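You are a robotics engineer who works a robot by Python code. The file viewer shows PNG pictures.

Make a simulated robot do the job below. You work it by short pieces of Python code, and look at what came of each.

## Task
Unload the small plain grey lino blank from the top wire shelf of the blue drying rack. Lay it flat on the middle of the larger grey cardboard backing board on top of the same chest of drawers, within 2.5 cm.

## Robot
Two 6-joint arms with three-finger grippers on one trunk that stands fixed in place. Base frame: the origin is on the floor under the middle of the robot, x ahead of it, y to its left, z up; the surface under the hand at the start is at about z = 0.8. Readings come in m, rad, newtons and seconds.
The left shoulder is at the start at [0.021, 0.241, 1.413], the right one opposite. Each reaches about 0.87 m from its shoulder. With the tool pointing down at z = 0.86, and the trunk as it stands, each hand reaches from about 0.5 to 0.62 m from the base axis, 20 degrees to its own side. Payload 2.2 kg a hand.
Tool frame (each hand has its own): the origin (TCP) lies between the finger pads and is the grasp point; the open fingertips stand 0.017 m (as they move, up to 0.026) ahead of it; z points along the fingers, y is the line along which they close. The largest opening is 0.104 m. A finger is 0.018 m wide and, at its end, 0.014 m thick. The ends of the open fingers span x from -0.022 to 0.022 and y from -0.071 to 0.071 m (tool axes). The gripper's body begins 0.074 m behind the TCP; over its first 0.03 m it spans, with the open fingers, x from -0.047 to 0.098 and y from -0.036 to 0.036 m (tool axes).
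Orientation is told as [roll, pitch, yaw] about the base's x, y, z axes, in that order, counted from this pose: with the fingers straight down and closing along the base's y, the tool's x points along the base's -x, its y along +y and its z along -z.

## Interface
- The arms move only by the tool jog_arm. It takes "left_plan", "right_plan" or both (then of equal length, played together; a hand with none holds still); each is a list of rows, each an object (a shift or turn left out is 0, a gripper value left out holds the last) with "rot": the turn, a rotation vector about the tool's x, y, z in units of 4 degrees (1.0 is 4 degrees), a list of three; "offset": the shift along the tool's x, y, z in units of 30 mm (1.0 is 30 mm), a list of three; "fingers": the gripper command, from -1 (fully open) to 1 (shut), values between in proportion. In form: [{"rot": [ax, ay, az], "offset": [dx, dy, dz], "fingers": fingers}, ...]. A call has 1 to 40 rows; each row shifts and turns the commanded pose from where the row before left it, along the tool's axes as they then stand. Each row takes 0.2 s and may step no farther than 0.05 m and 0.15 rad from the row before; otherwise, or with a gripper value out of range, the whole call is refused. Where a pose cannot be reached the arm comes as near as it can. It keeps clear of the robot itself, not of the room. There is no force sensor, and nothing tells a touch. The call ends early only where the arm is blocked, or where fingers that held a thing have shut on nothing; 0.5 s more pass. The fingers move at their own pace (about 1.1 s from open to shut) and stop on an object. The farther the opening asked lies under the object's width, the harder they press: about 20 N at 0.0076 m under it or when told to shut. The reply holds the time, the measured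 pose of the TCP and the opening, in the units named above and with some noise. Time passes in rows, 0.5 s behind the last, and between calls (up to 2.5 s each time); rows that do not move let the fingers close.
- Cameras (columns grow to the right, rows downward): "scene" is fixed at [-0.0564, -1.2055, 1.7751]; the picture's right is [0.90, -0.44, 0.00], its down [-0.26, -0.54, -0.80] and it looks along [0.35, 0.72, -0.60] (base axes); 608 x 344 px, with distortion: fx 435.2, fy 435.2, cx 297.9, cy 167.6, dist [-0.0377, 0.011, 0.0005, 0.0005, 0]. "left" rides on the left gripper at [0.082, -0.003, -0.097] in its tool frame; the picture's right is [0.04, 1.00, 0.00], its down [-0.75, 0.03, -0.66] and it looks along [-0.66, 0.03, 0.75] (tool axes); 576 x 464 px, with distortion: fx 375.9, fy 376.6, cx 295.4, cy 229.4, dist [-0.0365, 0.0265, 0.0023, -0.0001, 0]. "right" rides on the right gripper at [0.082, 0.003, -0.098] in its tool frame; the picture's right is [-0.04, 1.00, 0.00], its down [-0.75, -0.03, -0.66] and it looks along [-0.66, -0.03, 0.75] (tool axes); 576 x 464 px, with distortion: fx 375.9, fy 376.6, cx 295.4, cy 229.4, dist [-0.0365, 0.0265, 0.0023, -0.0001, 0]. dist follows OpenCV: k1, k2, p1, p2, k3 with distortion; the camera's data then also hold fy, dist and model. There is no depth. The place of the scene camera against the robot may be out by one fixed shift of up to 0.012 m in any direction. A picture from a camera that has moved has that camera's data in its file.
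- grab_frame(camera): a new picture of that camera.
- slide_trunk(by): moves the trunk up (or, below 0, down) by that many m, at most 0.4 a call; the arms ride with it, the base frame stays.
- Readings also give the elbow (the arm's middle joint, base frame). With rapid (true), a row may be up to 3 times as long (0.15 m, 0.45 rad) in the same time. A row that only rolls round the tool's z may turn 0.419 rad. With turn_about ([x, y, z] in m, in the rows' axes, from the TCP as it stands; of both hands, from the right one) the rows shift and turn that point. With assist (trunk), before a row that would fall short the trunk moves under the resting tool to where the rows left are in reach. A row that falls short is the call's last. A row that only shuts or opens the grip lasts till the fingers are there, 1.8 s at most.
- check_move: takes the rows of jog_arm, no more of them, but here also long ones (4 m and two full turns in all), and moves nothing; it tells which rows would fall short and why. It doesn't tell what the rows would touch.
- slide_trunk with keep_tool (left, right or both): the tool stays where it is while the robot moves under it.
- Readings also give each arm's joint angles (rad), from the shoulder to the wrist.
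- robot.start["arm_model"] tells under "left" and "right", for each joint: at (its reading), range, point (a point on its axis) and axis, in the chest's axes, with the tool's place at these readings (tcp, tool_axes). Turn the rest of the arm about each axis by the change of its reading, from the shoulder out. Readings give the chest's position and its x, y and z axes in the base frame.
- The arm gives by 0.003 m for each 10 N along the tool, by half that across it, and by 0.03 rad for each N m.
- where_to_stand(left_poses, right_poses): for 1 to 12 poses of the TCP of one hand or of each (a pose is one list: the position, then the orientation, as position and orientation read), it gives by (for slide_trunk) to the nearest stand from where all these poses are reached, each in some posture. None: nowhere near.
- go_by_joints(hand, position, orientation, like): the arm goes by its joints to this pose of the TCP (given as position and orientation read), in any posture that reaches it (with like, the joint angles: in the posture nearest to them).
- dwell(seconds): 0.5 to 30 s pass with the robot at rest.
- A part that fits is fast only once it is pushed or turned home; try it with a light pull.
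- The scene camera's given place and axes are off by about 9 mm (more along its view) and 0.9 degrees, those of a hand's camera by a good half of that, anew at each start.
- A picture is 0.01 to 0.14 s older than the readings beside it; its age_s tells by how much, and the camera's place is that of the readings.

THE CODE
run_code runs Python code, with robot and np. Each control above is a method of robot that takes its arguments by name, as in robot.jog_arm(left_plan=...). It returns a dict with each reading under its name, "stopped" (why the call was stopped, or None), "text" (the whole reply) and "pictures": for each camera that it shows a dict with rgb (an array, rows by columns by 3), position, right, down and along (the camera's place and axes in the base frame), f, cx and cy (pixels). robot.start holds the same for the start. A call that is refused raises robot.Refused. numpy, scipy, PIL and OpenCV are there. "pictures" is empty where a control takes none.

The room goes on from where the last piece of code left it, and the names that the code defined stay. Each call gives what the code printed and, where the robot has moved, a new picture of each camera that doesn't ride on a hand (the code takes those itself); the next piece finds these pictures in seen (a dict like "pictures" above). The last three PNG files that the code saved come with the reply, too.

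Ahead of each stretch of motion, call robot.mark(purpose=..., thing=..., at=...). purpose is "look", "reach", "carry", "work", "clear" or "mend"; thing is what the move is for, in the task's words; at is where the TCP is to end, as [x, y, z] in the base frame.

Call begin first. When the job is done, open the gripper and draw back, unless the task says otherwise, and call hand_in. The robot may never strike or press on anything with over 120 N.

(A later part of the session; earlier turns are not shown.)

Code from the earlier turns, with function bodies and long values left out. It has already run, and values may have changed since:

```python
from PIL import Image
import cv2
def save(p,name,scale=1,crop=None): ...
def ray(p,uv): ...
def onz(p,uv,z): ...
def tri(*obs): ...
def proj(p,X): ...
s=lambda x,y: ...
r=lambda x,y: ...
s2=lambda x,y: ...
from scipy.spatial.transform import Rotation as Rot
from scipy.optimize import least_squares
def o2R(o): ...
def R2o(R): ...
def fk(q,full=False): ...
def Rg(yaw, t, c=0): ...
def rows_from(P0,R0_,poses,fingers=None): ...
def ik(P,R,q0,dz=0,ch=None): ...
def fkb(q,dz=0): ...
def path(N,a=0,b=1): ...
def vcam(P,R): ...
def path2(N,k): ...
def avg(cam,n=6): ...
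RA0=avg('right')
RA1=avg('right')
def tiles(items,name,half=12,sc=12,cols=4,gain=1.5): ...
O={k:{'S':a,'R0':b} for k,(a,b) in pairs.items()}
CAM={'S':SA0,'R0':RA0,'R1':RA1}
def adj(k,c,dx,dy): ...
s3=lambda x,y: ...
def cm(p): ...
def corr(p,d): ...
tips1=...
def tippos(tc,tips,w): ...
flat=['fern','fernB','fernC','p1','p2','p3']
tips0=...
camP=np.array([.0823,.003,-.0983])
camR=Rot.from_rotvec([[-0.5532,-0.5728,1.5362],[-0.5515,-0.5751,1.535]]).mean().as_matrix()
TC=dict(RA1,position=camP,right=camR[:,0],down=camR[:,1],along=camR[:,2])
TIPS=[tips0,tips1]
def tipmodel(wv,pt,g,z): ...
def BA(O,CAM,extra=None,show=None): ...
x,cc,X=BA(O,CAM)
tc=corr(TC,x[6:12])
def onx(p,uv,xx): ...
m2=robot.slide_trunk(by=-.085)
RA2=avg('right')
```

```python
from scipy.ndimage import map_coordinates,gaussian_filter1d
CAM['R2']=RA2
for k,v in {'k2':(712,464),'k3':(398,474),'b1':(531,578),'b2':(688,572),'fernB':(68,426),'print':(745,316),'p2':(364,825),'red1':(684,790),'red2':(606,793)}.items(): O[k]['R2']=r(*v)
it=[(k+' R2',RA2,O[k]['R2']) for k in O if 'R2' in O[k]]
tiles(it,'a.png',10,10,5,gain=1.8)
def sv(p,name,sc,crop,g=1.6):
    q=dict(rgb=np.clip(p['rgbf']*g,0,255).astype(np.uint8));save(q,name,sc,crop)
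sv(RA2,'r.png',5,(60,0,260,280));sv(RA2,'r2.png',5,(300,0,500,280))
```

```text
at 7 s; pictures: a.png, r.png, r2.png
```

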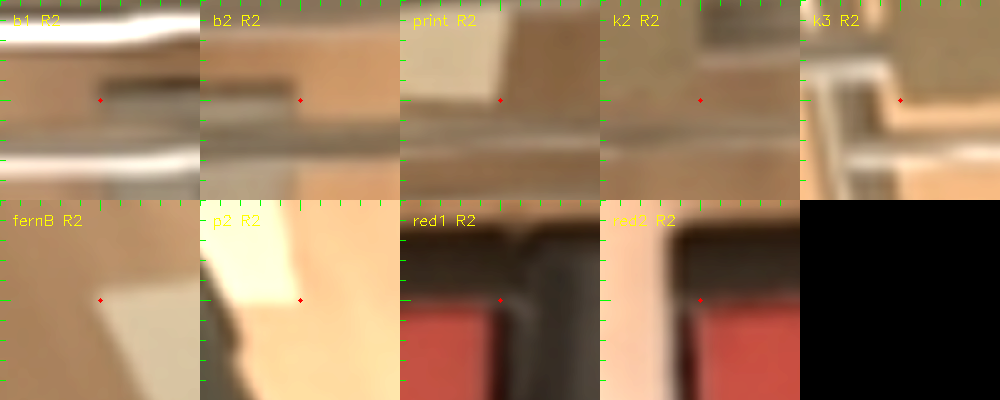

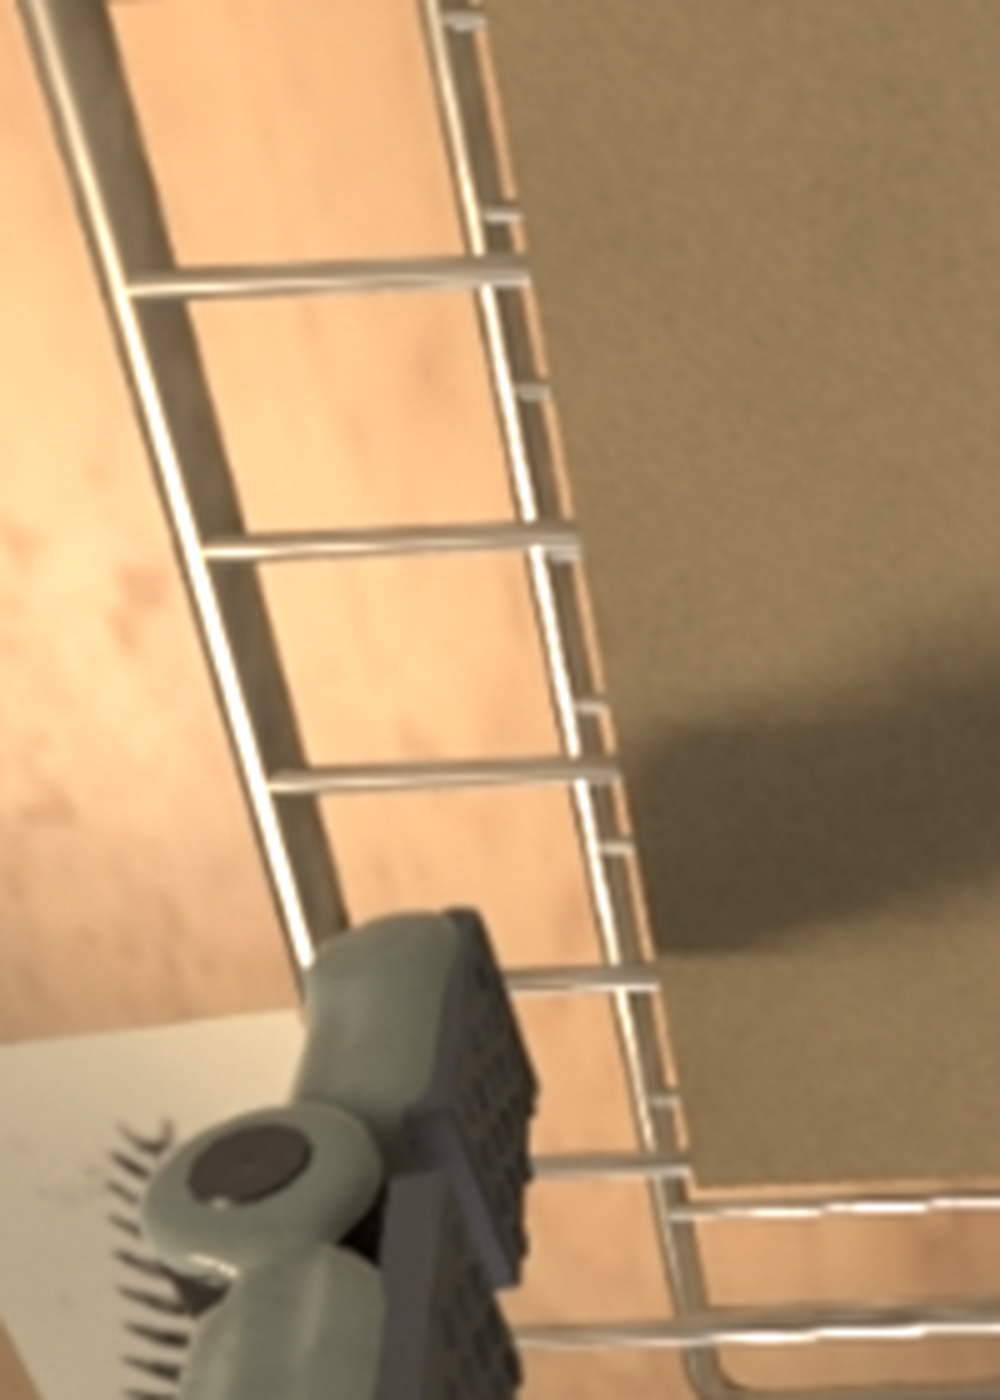

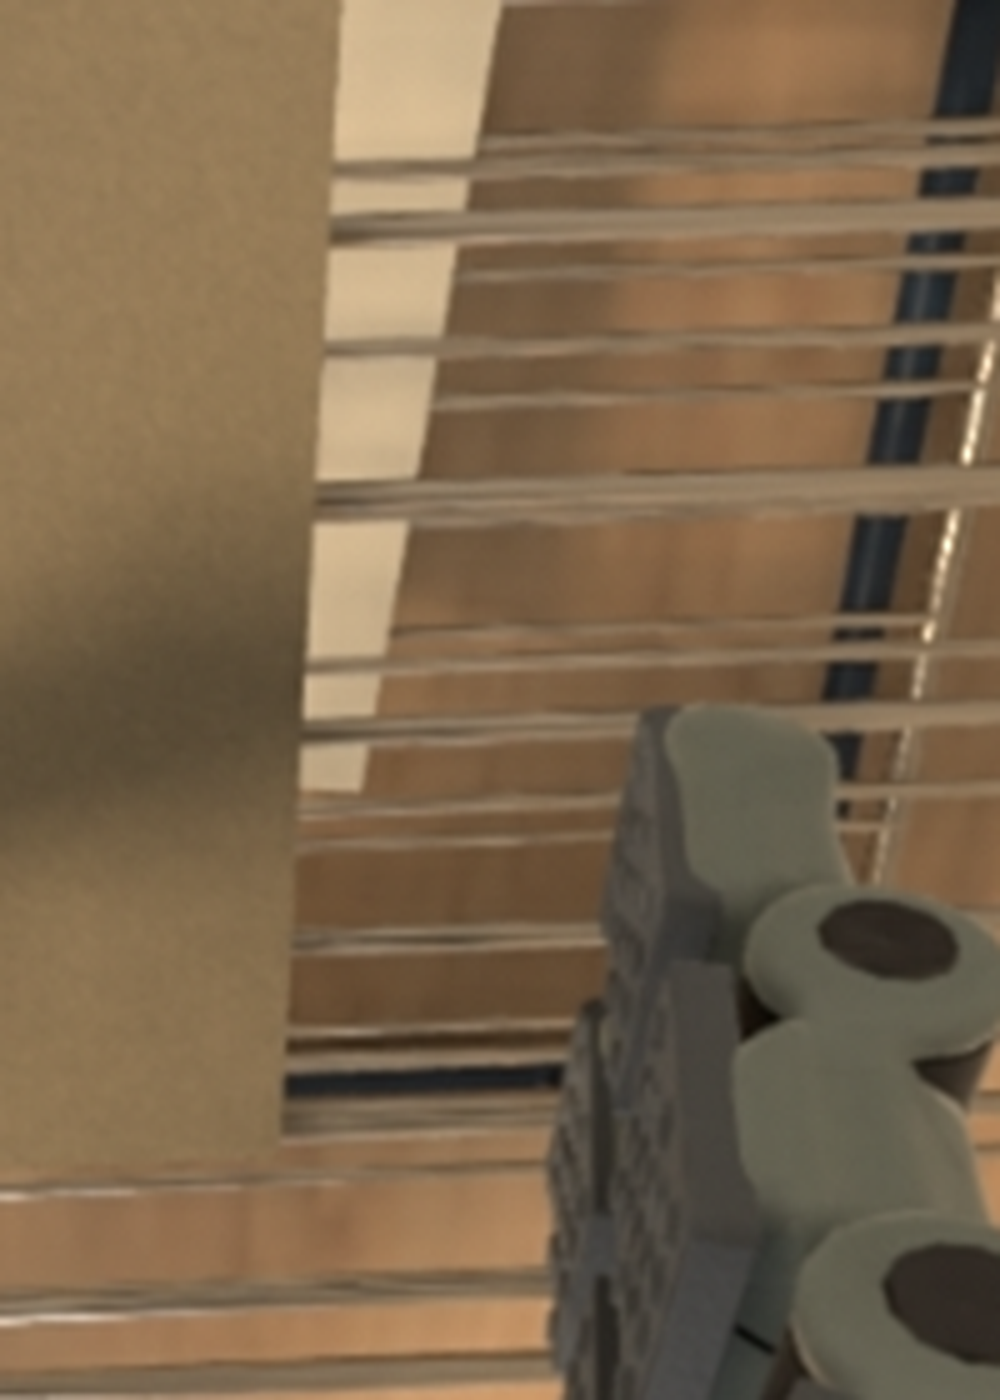

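```python
for a in [('b1','R2',0,-5),('b2','R2',-6,-5),('print','R2',-3,0),('k2','R2',-2,-3),('k3','R2',-4,3),('fernB','R2',-3,-8),('p2','R2',0,5),('red1','R2',-8,3),('red2','R2',-3,7)]: adj(*a)
def edgepts(p,a,b,n=60,hw=3.):
    a=np.array(a);b=np.array(b);d=(b-a)/np.linalg.norm(b-a);nn=np.array([-d[1],d[0]]);t=np.arange(-hw,hw+.01,.1);out=[]
    for u in np.linspace(0,1,n):
        c=a+(b-a)*u;pts=c+t[:,None]*nn
        v=np.stack([map_coordinates(p['rgbf'][...,k],[pts[:,1],pts[:,0]],order=1,mode='nearest') for k in range(3)],1)
        g=np.linalg.norm(gaussian_filter1d(v,6,axis=0,order=1,mode='nearest'),axis=1)
        i=g.argmax();out.append((u,t[i],g[i]))
    out=np.array(out);w=out[:,2]>np.percentile(out[:,2],25)
    ft=least_squares(lambda c:(np.polyval(c,out[w,0])-out[w,1])/.15,[0,0.],loss='cauchy').x
    ok=w&(abs(np.polyval(ft,out[:,0])-out[:,1])<.5)
    return a+(b-a)*out[ok,:1]+out[ok,1:2]*nn
E={'R1':{'L':edgepts(RA1,r(408,6),r(448,338)),'R':edgepts(RA1,r(680,6),r(673,328)),'N':edgepts(RA1,r(455,343),r(668,335),hw=2)},
   'R2':{'L':edgepts(RA2,r(315,6),r(396,468)),'R':edgepts(RA2,r(737,6),r(712,456)),'N':edgepts(RA2,r(404,474),r(706,464),hw=2)}}
x,cc,X=BA(O,CAM,show=['k2','k3','b1','b2','b3','b4'])
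ul=np.array([np.cos(np.radians(45)),np.sin(np.radians(45)),0]);us=np.array([-ul[1],ul[0],0]);K0=(X['k2']+X['k3'])/2
for z in (1.036,1.038,1.040):
  for c in E:
    o=[]
    for e in 'LRN':
        P=np.array([onz(cc[c],u,z) for u in E[c][e]])-K0
        ft=np.polyfit(P@ul-.04,P@us,1) if e!='N' else np.polyfit(P@us,P@ul,1)
        o+=[np.degrees(ft[0]),ft[1]*1000]
    print(z,c,np.round(o,2),'width',round(o[1]-o[3],2))
def rect(p,z,sc=5000):
    aa=np.arange(-.12,.13,1/sc);bb=np.arange(.09,-.12,-1/sc)
    A,B=np.meshgrid(aa[::-1],bb,indexing='ij');P=K0+A.reshape(-1,1)*ul+B.reshape(-1,1)*us;P[:,2]=z
    uv=proj(p,P).reshape(*A.shape,2).astype(np.float32)
    return cv2.remap(np.clip(p['rgbf']*1.5,0,255).astype(np.uint8),uv[...,0],uv[...,1],cv2.INTER_CUBIC)
Image.fromarray(np.hstack([rect(cc['R1'],1.035,4000),rect(cc['R2'],1.035,4000)])).save('a.png')
```

```text
rms 0.67216424956141 S [-0.0018 -0.006  -0.0019 -0.01   -0.0021  0.0085] H [ 0.003  -0.0026 -0.0011  0.0004 -0.0007 -0.0004] [0.0003 0.0006 0.0023 0.002  0.0018 0.002 ] 
views [[-0.     -0.0001  0.0001  0.0007 -0.0003  0.0003]
 [ 0.0001  0.0011  0.0005 -0.001   0.0009  0.0005]
 [-0.0001 -0.0011 -0.0009  0.0002 -0.0006 -0.001 ]] 
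tips [0.0172 0.0256 0.1164 0.0167 0.099  0.0202] [0.0005 0.0005 0.0019 0.0007 0.0016 0.0009]
b1 [ 0.4898 -0.4845  0.7993] [0.0009 0.0009 0.0025]
b2 [ 0.5633 -0.5575  0.7994] [0.001  0.0009 0.0025]
b3 [ 0.4591 -0.6611  0.7992] [0.0011 0.0012 0.0025]
b4 [ 0.3863 -0.5879  0.7992] [0.0012 0.0011 0.0025]
k2 [ 0.6981 -0.3748  1.0397] [0.001  0.0009 0.002 ]
k3 [ 0.6447 -0.3214  1.0396] [0.001  0.001  0.0021]
1.036 R1 [ -0.01  38.54   0.07 -37.97  -0.25  -1.52] width 76.51
1.036 R2 [  0.08  38.58   0.06 -38.29  -0.21  -2.13] width 76.87
1.038 R1 [ -0.01  38.15   0.07 -37.73  -0.25  -0.76] width 75.88
1.038 R2 [  0.08  37.99   0.06 -37.91  -0.21  -0.95] width 75.9
1.04 R1 [ -0.01  37.77   0.07 -37.49  -0.25   0.01] width 75.25
1.04 R2 [  0.08  37.4    0.06 -37.53  -0.21   0.23] width 74.93
at 7 s; pictures: a.png
```

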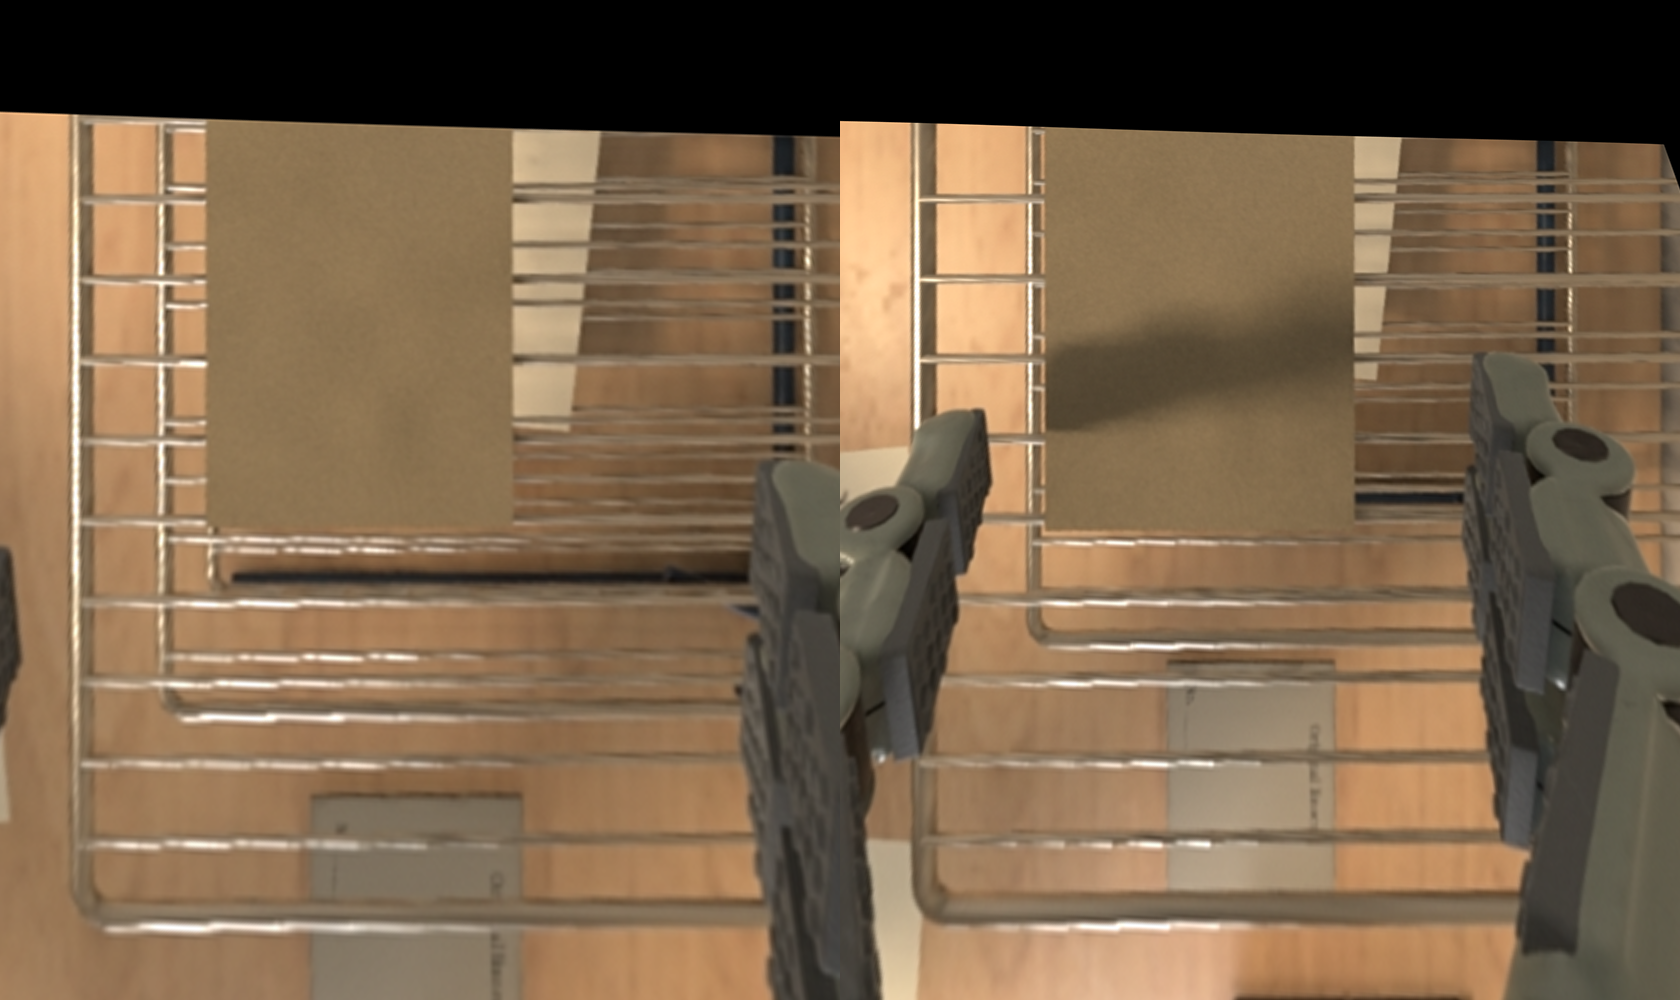

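```python
H=x[6:12].copy();tc=corr(TC,H)
def toolpose(c):
    R=cm(c)@cm(tc).T;return c['position']-R@tc['position'],R
Pn,Rn=toolpose(cc['R2']);print(Pn,np.degrees(R2o(Rn)),m2['right_position'],np.degrees(m2['right_orientation']))
K0=K0+ul*.0002;K0[2]=1.0399;ZW=1.0366
def tipz(g): return -.070+np.sqrt(.0955**2-(g/2-.019)**2)
def gpose(zlow,g,t=6.5,c=1.15,a=.032):
    R=Rg(-135,t,c);tm=tipmodel(.0175,.0256,g,tipz(g))
    P=K0+ul*a-R[:,2]*tipz(.075);low=min((P+R@np.array(v))[2] for v in tm.values());P[2]+=zlow-low
    return P,R,{k:((P+R@np.array(v)-K0)@np.array([ul,us,[0,0,1]]).T*1000).round(1) for k,v in tm.items()}
Pg,Rgr,tt=gpose(ZW+.001,.085);print(Pg,tt)
from scipy.spatial.transform import Slerp
def sl(Ra,Rb,u): return Ra@Rot.from_rotvec(Rot.from_matrix(Ra.T@Rb).as_rotvec()*u).as_matrix()
ps=[]
for ux,uz in [(.3,.12),(.65,.32),(.9,.55),(1,.76),(1,.92),(1,1)]:
    P=Pn+(Pg-Pn)*[ux,ux,uz];ps.append((P,sl(Rn,Rgr,ux)))
fo=lambda w:1-w/.0519
rows=rows_from(Pn,Rn,ps,[fo(.0815)]+[None]*5)
ck=robot.check_move(right_plan=rows)['text'];print(ck)
if ck.startswith('every'):
    robot.mark(purpose='reach',thing='grey lino blank',at=[float(v) for v in Pg])
    m3=robot.jog_arm(right_plan=rows);print(m3['text'])
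    RA3=avg('right');SA3=avg('scene');sv(RA3,'r.png',2,None,1.4);sv(SA3,'s.png',10,(360,85,440,165),1.4)
```

```text
[ 0.6946 -0.3334  1.0826] [   1.8089   11.0051 -134.0518] [0.6943, -0.3327, 1.0816] [   1.8908   11.1154 -134.1294]
[ 0.6919 -0.3269  1.0619] {'Tn': array([40.7, 42.5, -0.3]), 'Tf': array([23.3, 42.5, -2.3]), 'An': array([ 53.2, -42.5,   2.8]), 'Af': array([ 35.8, -42.5,   0.8]), 'Bn': array([ 27.8, -42.5,  -0.1]), 'Bf': array([ 10.4, -42.5,  -2.1])}
every row is in reach
time_s: 8.5
left_position: [0.2683, 0.3322, 1.1536]
left_orientation: [-0.002, 0.003, 0.0]
left_width: 0.1037
left_joint angles: [-0.044, 2.101, 0.0, 2.51, 1.857, -1.114, 0.888]
left_elbow: [0.0654, 0.5365, 1.499]
right_position: [0.6904, -0.3252, 1.0635]
right_orientation: [0.024, 0.121, -2.356]
right_width: 0.0819
right_joint angles: [1.267, 0.157, 0.0, 0.483, 0.131, -1.648, 2.225]
right_elbow: [0.355, -0.2949, 1.2495]
right joints allow a turn about the tool's z of: [0.698, -5.236]
trunk travel left (down, up): [-0.52, 0.222]
chest position: [0.0045, 0.0014, 1.3284]
chest axes: [[0.9999, 0.0002, -0.015], [-0.0002, 1.0, -0.0004], [0.015, 0.0004, 0.9999]]
at 8 s; pictures: scene, r.png, s.png
```

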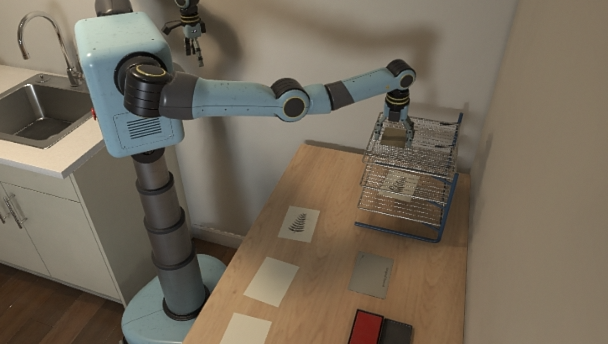

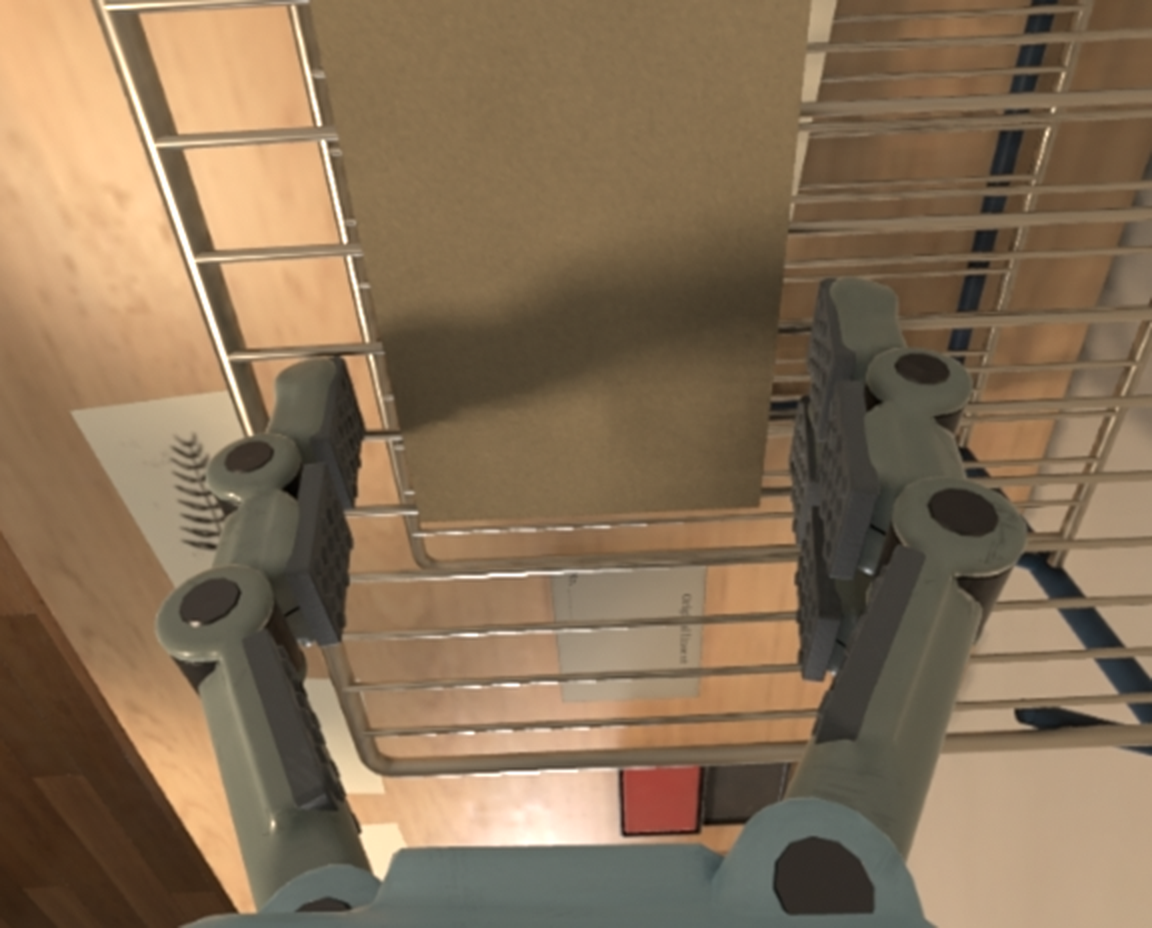

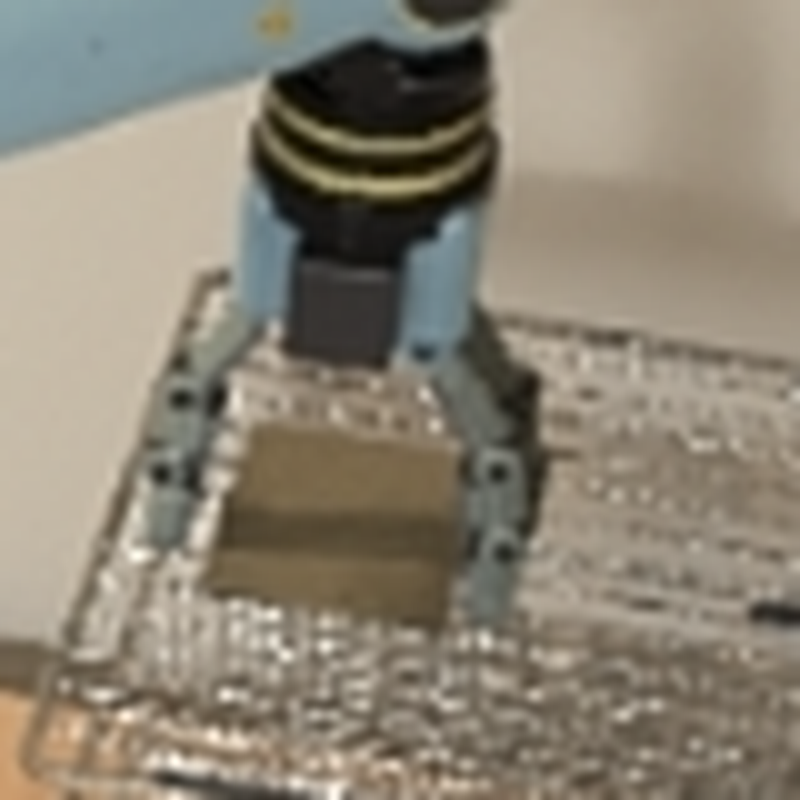

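```python
E['R3']={'L':edgepts(RA3,r(310,6),r(419,516)),'R':edgepts(RA3,r(810,6),r(760,500)),'N':edgepts(RA3,r(426,521),r(754,506),hw=2)}
def fitcam(p,Ec,pts={}):
    def f(d):
        c=corr(p,H+d);res=[]
        for e,ax,val in (('L',us,.0375),('R',us,-.0375),('N',ul,0)):
            if e not in Ec: continue
            P=np.array([onz(c,u,K0[2]) for u in Ec[e]])-K0;res+=list((P@ax-val)/.0002)
        for k,uv in pts.items(): res+=list((proj(c,X[k])[0]-uv)/.5)
        return np.r_[res,d[:3]/.001,d[3:]/.002]
    s_=least_squares(f,np.zeros(6),x_scale=.001);print('d',s_.x,np.sqrt(np.mean(s_.fun**2)));return corr(p,H+s_.x)
c3=fitcam(RA3,E['R3'],{'fernB':r(72,411),'p2':r(384,794),'p3':r(397,823),'b3':r(700,697),'b4':r(564,702)})
P3,R3=toolpose(c3);print(P3,np.degrees(R2o(R3)),P3-Pg)
tips3={'Tn':(r(343,357),-1),'Tf':(r(366,430),-1),'An':(r(821,280),1),'Af':(r(807,360),1),'Bn':(r(801,397),1),'Bf':(r(789,465),1)}
tiles([(k,RA3,v[0]) for k,v in tips3.items()],'a.png',12,8,6,gain=2)
def fittips(tp):
    return least_squares(lambda v:np.concatenate([(proj(tc,np.array(tipmodel(.0172,.0256,*v)[k]))[0]-tp[k][0])/([.7,1] if k[1]=='n' else [.7,2]) for k in tp]),[.085,.022],x_scale=.001).x
g,zt=fittips(tips3);print(g,zt,tipz(g))
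B3=np.array([ul,us,[0,0,1]])
print({k:((P3+R3@np.array(v)-K0)@B3.T*1000).round(1) for k,v in tipmodel(.0175,.0256,g,zt).items()})
sv(RA3,'r.png',8,(110,150,230,280),1.8);sv(RA3,'r2.png',8,(350,125,470,280),1.8)
```

```text
d [ 0.0003  0.0008 -0.0002 -0.0004 -0.0019 -0.0003] 0.41647688340550754
[ 0.6921 -0.3255  1.0632] [   1.3043    6.7928 -134.9386] [0.0001 0.0014 0.0014]
0.0874183339290784 0.021686480878805654 0.02224807351873817
{'Tn': array([41.7, 44.6,  1.8]), 'Tf': array([24.3, 44.5, -0.2]), 'An': array([ 54.3, -42.8,   5.3]), 'Af': array([ 36.9, -42.8,   3.3]), 'Bn': array([ 28.9, -42.9,   2.3]), 'Bf': array([ 11.5, -42.9,   0.2])}
at 8 s; pictures: a.png, r.png, r2.png
```

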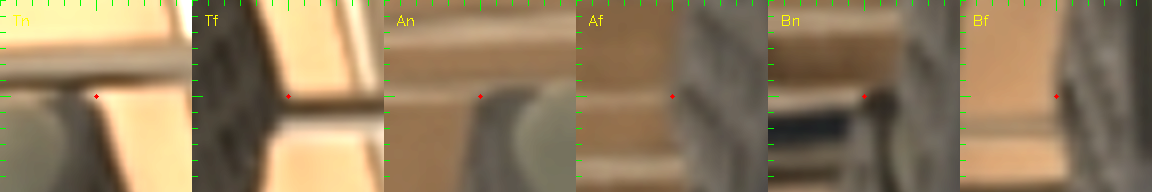

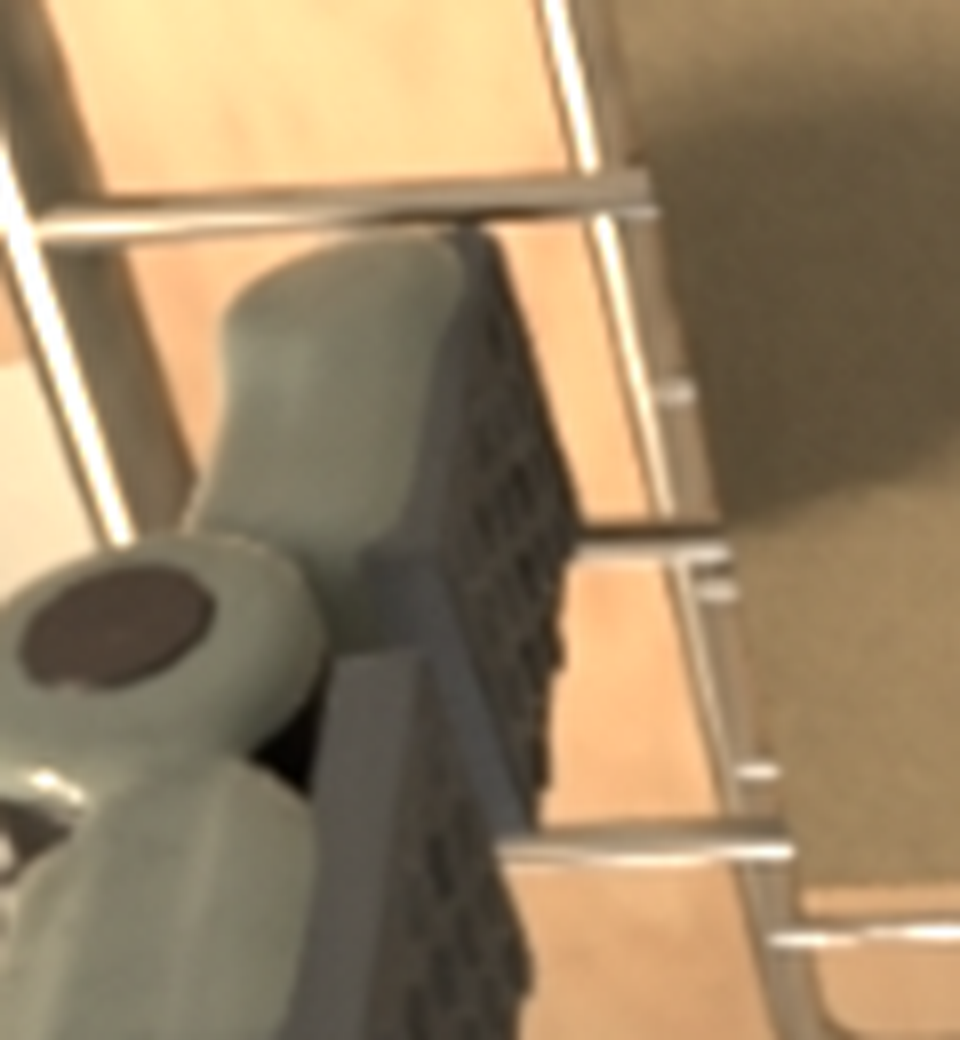

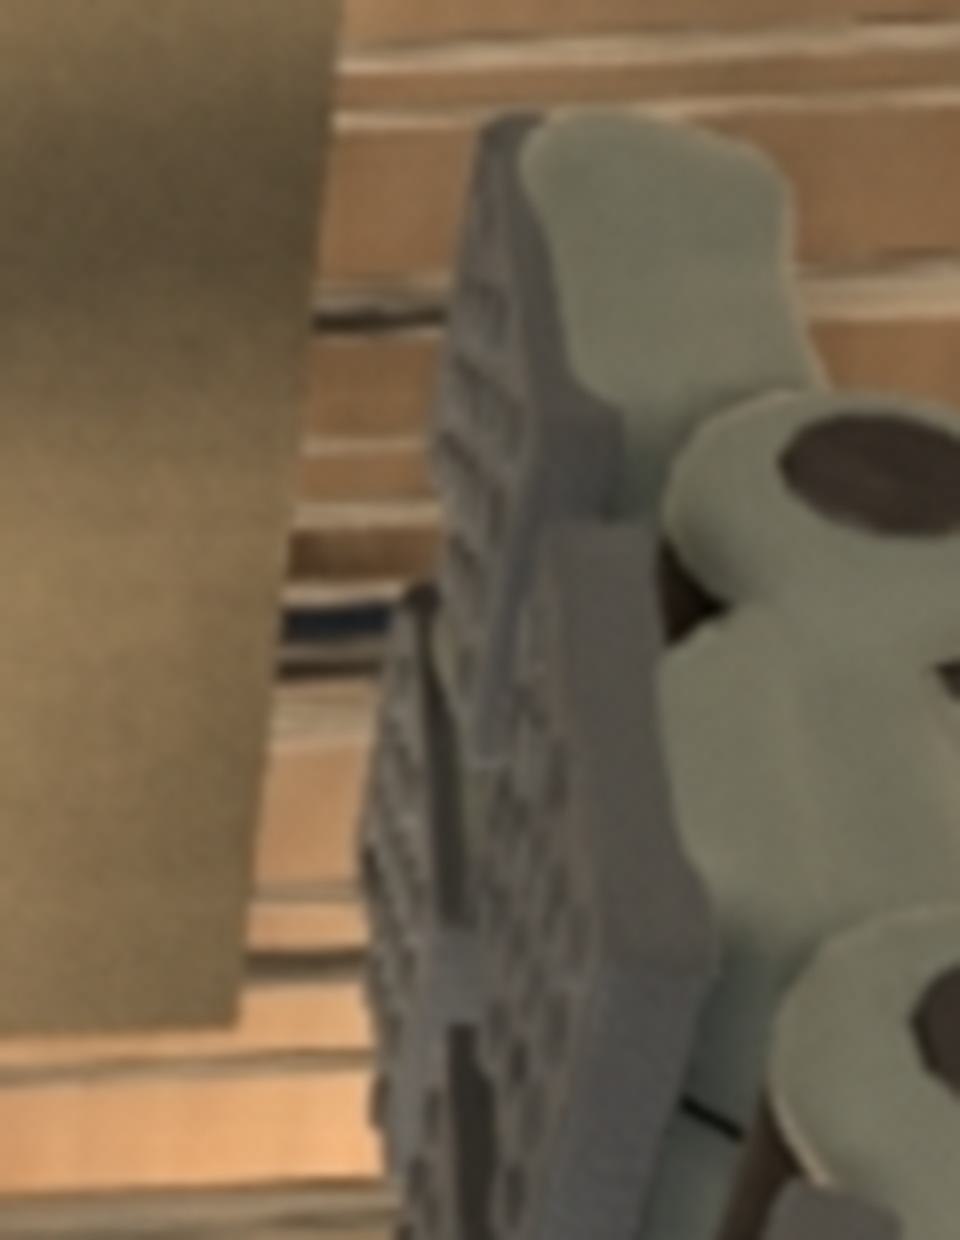

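```python
d=-us*.0008-ul*.0006+np.array([0,0,-.0035])
rows=rows_from(P3,R3,[(P3+d*.6,R3),(P3+d,R3),(P3+d,R3),(P3+d,R3)],[None,None,fo(.073),fo(.0655)])
robot.mark(purpose='reach',thing='grey lino blank',at=[float(v) for v in P3+d])
m4=robot.jog_arm(right_plan=rows);print(m4['text'])
RA4=avg('right');SA4=avg('scene');sv(RA4,'a.png',2,None,1.4)
sv(RA4,'r.png',8,(120,150,240,280),1.8);sv(RA4,'r2.png',8,(340,125,460,280),1.8)
```

```text
time_s: 10.2
left_position: [0.267, 0.3324, 1.1553]
left_orientation: [-0.002, 0.003, 0.0]
left_width: 0.1037
left_joint angles: [-0.044, 2.1, 0.0, 2.51, 1.855, -1.115, 0.888]
left_elbow: [0.0642, 0.5367, 1.4973]
right_position: [0.6925, -0.3279, 1.0647]
right_orientation: [0.028, 0.123, -2.358]
right_width: 0.0713
right_joint angles: [1.283, 0.159, 0.0, 0.452, 0.129, -1.63, 2.225]
right_elbow: [0.3568, -0.2965, 1.2543]
right joints allow a turn about the tool's z of: [0.698, -5.236]
trunk travel left (down, up): [-0.52, 0.222]
chest position: [0.0041, 0.0011, 1.3288]
chest axes: [[0.9999, 0.0, -0.0146], [0.0, 1.0, -0.0005], [0.0146, 0.0005, 0.9999]]
at 10 s; pictures: scene, a.png, r.png, r2.png
```

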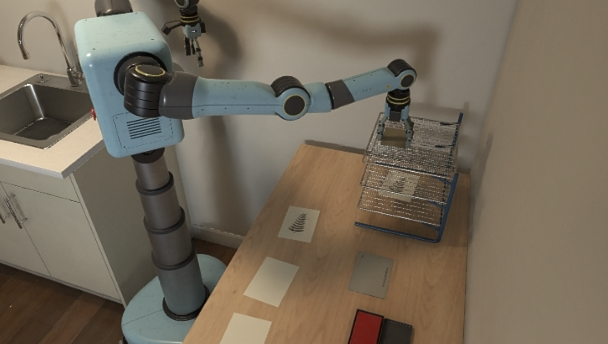

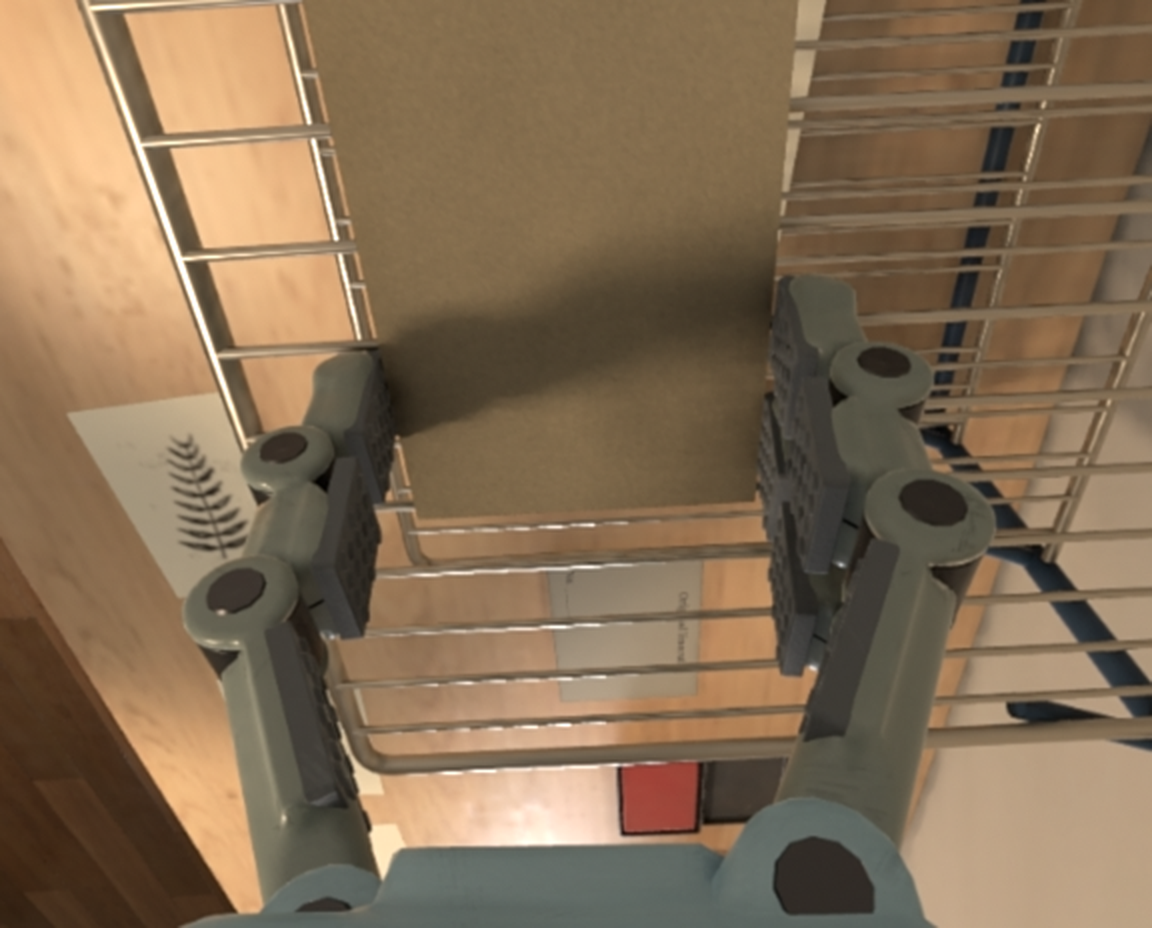

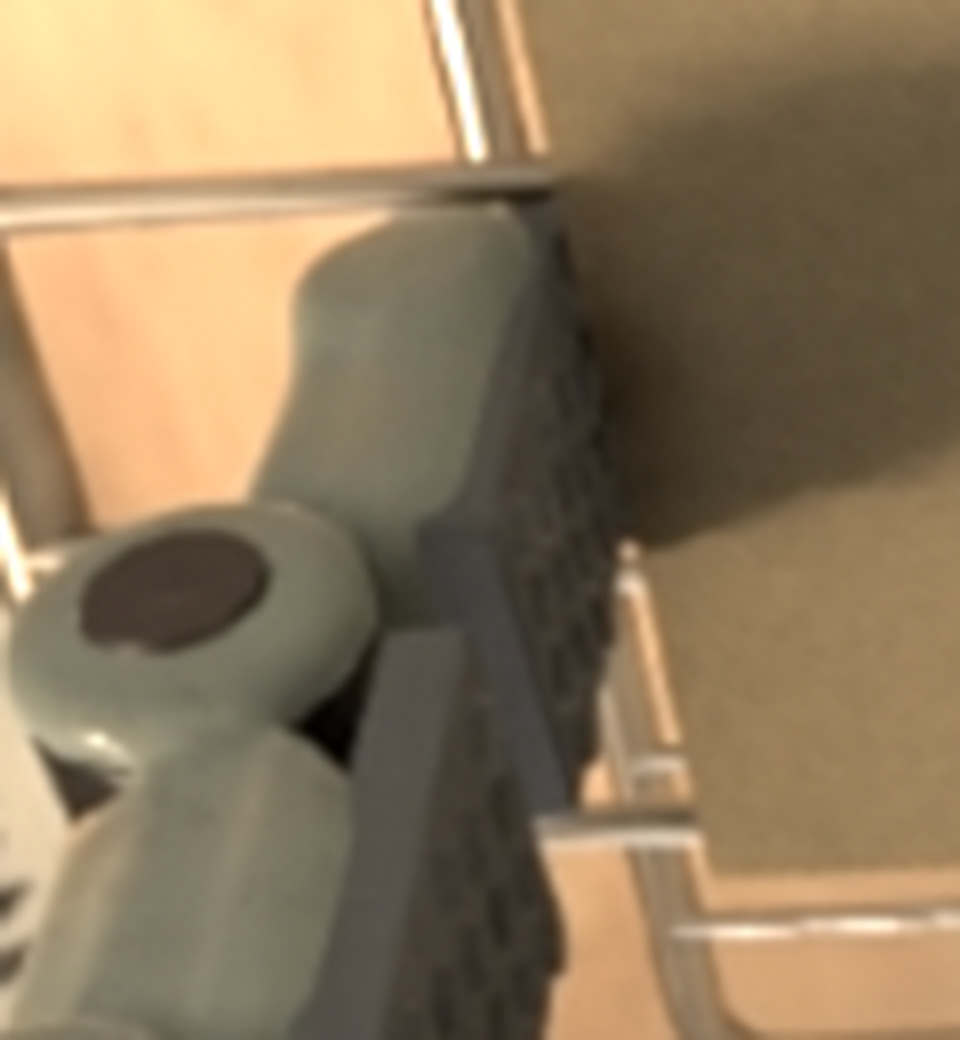

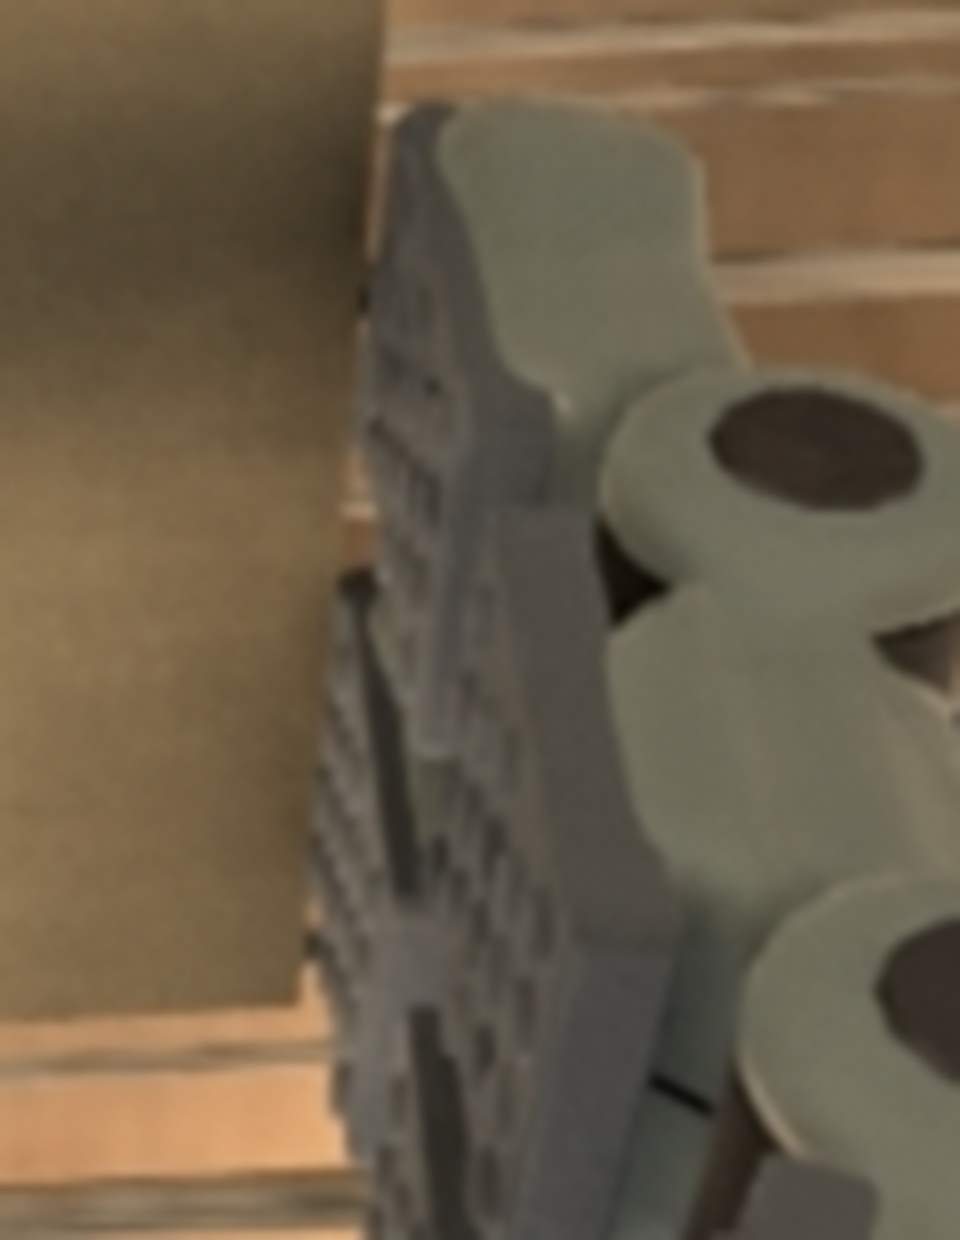

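```python
Pcmd=Pg+d;Rcmd=Rgr.copy()
ps=[(Pcmd+np.array([0,0,z])-ul*a,Rcmd) for z,a in[(.004,0),(.009,0),(.016,.001),(.024,.004),(.030,.009),(.032,.012)]]
rows=rows_from(Pcmd,Rcmd,ps)
BCEN=np.mean([X[k] for k in('b1','b2','b3','b4')],0)
robot.mark(purpose='carry',thing='grey lino blank',at=[float(v) for v in BCEN-ul*.023+[0,0,.025]])
m5=robot.jog_arm(right_plan=rows);print(m5['text']);Pcmd=ps[-1][0];print(Pcmd,BCEN)
RA5=avg('right');SA5=avg('scene');sv(RA5,'a.png',2,None,1.4);sv(SA5,'s.png',8,(350,85,470,245),1.4)
```

```text
time_s: 11.7
left_position: [0.2698, 0.332, 1.1549]
left_orientation: [-0.002, 0.003, 0.0]
left_width: 0.1037
left_joint angles: [-0.044, 2.101, 0.0, 2.51, 1.857, -1.114, 0.887]
left_elbow: [0.0627, 0.5347, 1.5031]
right_position: [0.6823, -0.3367, 1.0884]
right_orientation: [0.018, 0.115, -2.36]
right_width: 0.0713
right_joint angles: [1.243, 0.176, 0.0, 0.613, 0.145, -1.761, 2.231]
right_elbow: [0.3521, -0.3002, 1.2468]
right joints allow a turn about the tool's z of: [0.698, -5.236]
trunk travel left (down, up): [-0.52, 0.222]
chest position: [0.0052, -0.0004, 1.3283]
chest axes: [[0.9999, 0.0, -0.0156], [0.0, 1.0, 0.0], [0.0156, 0.0, 0.9999]]
[ 0.6836 -0.3364  1.0904] [ 0.4746 -0.5728  0.7993]
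at 12 s; pictures: scene, a.png, s.png
```

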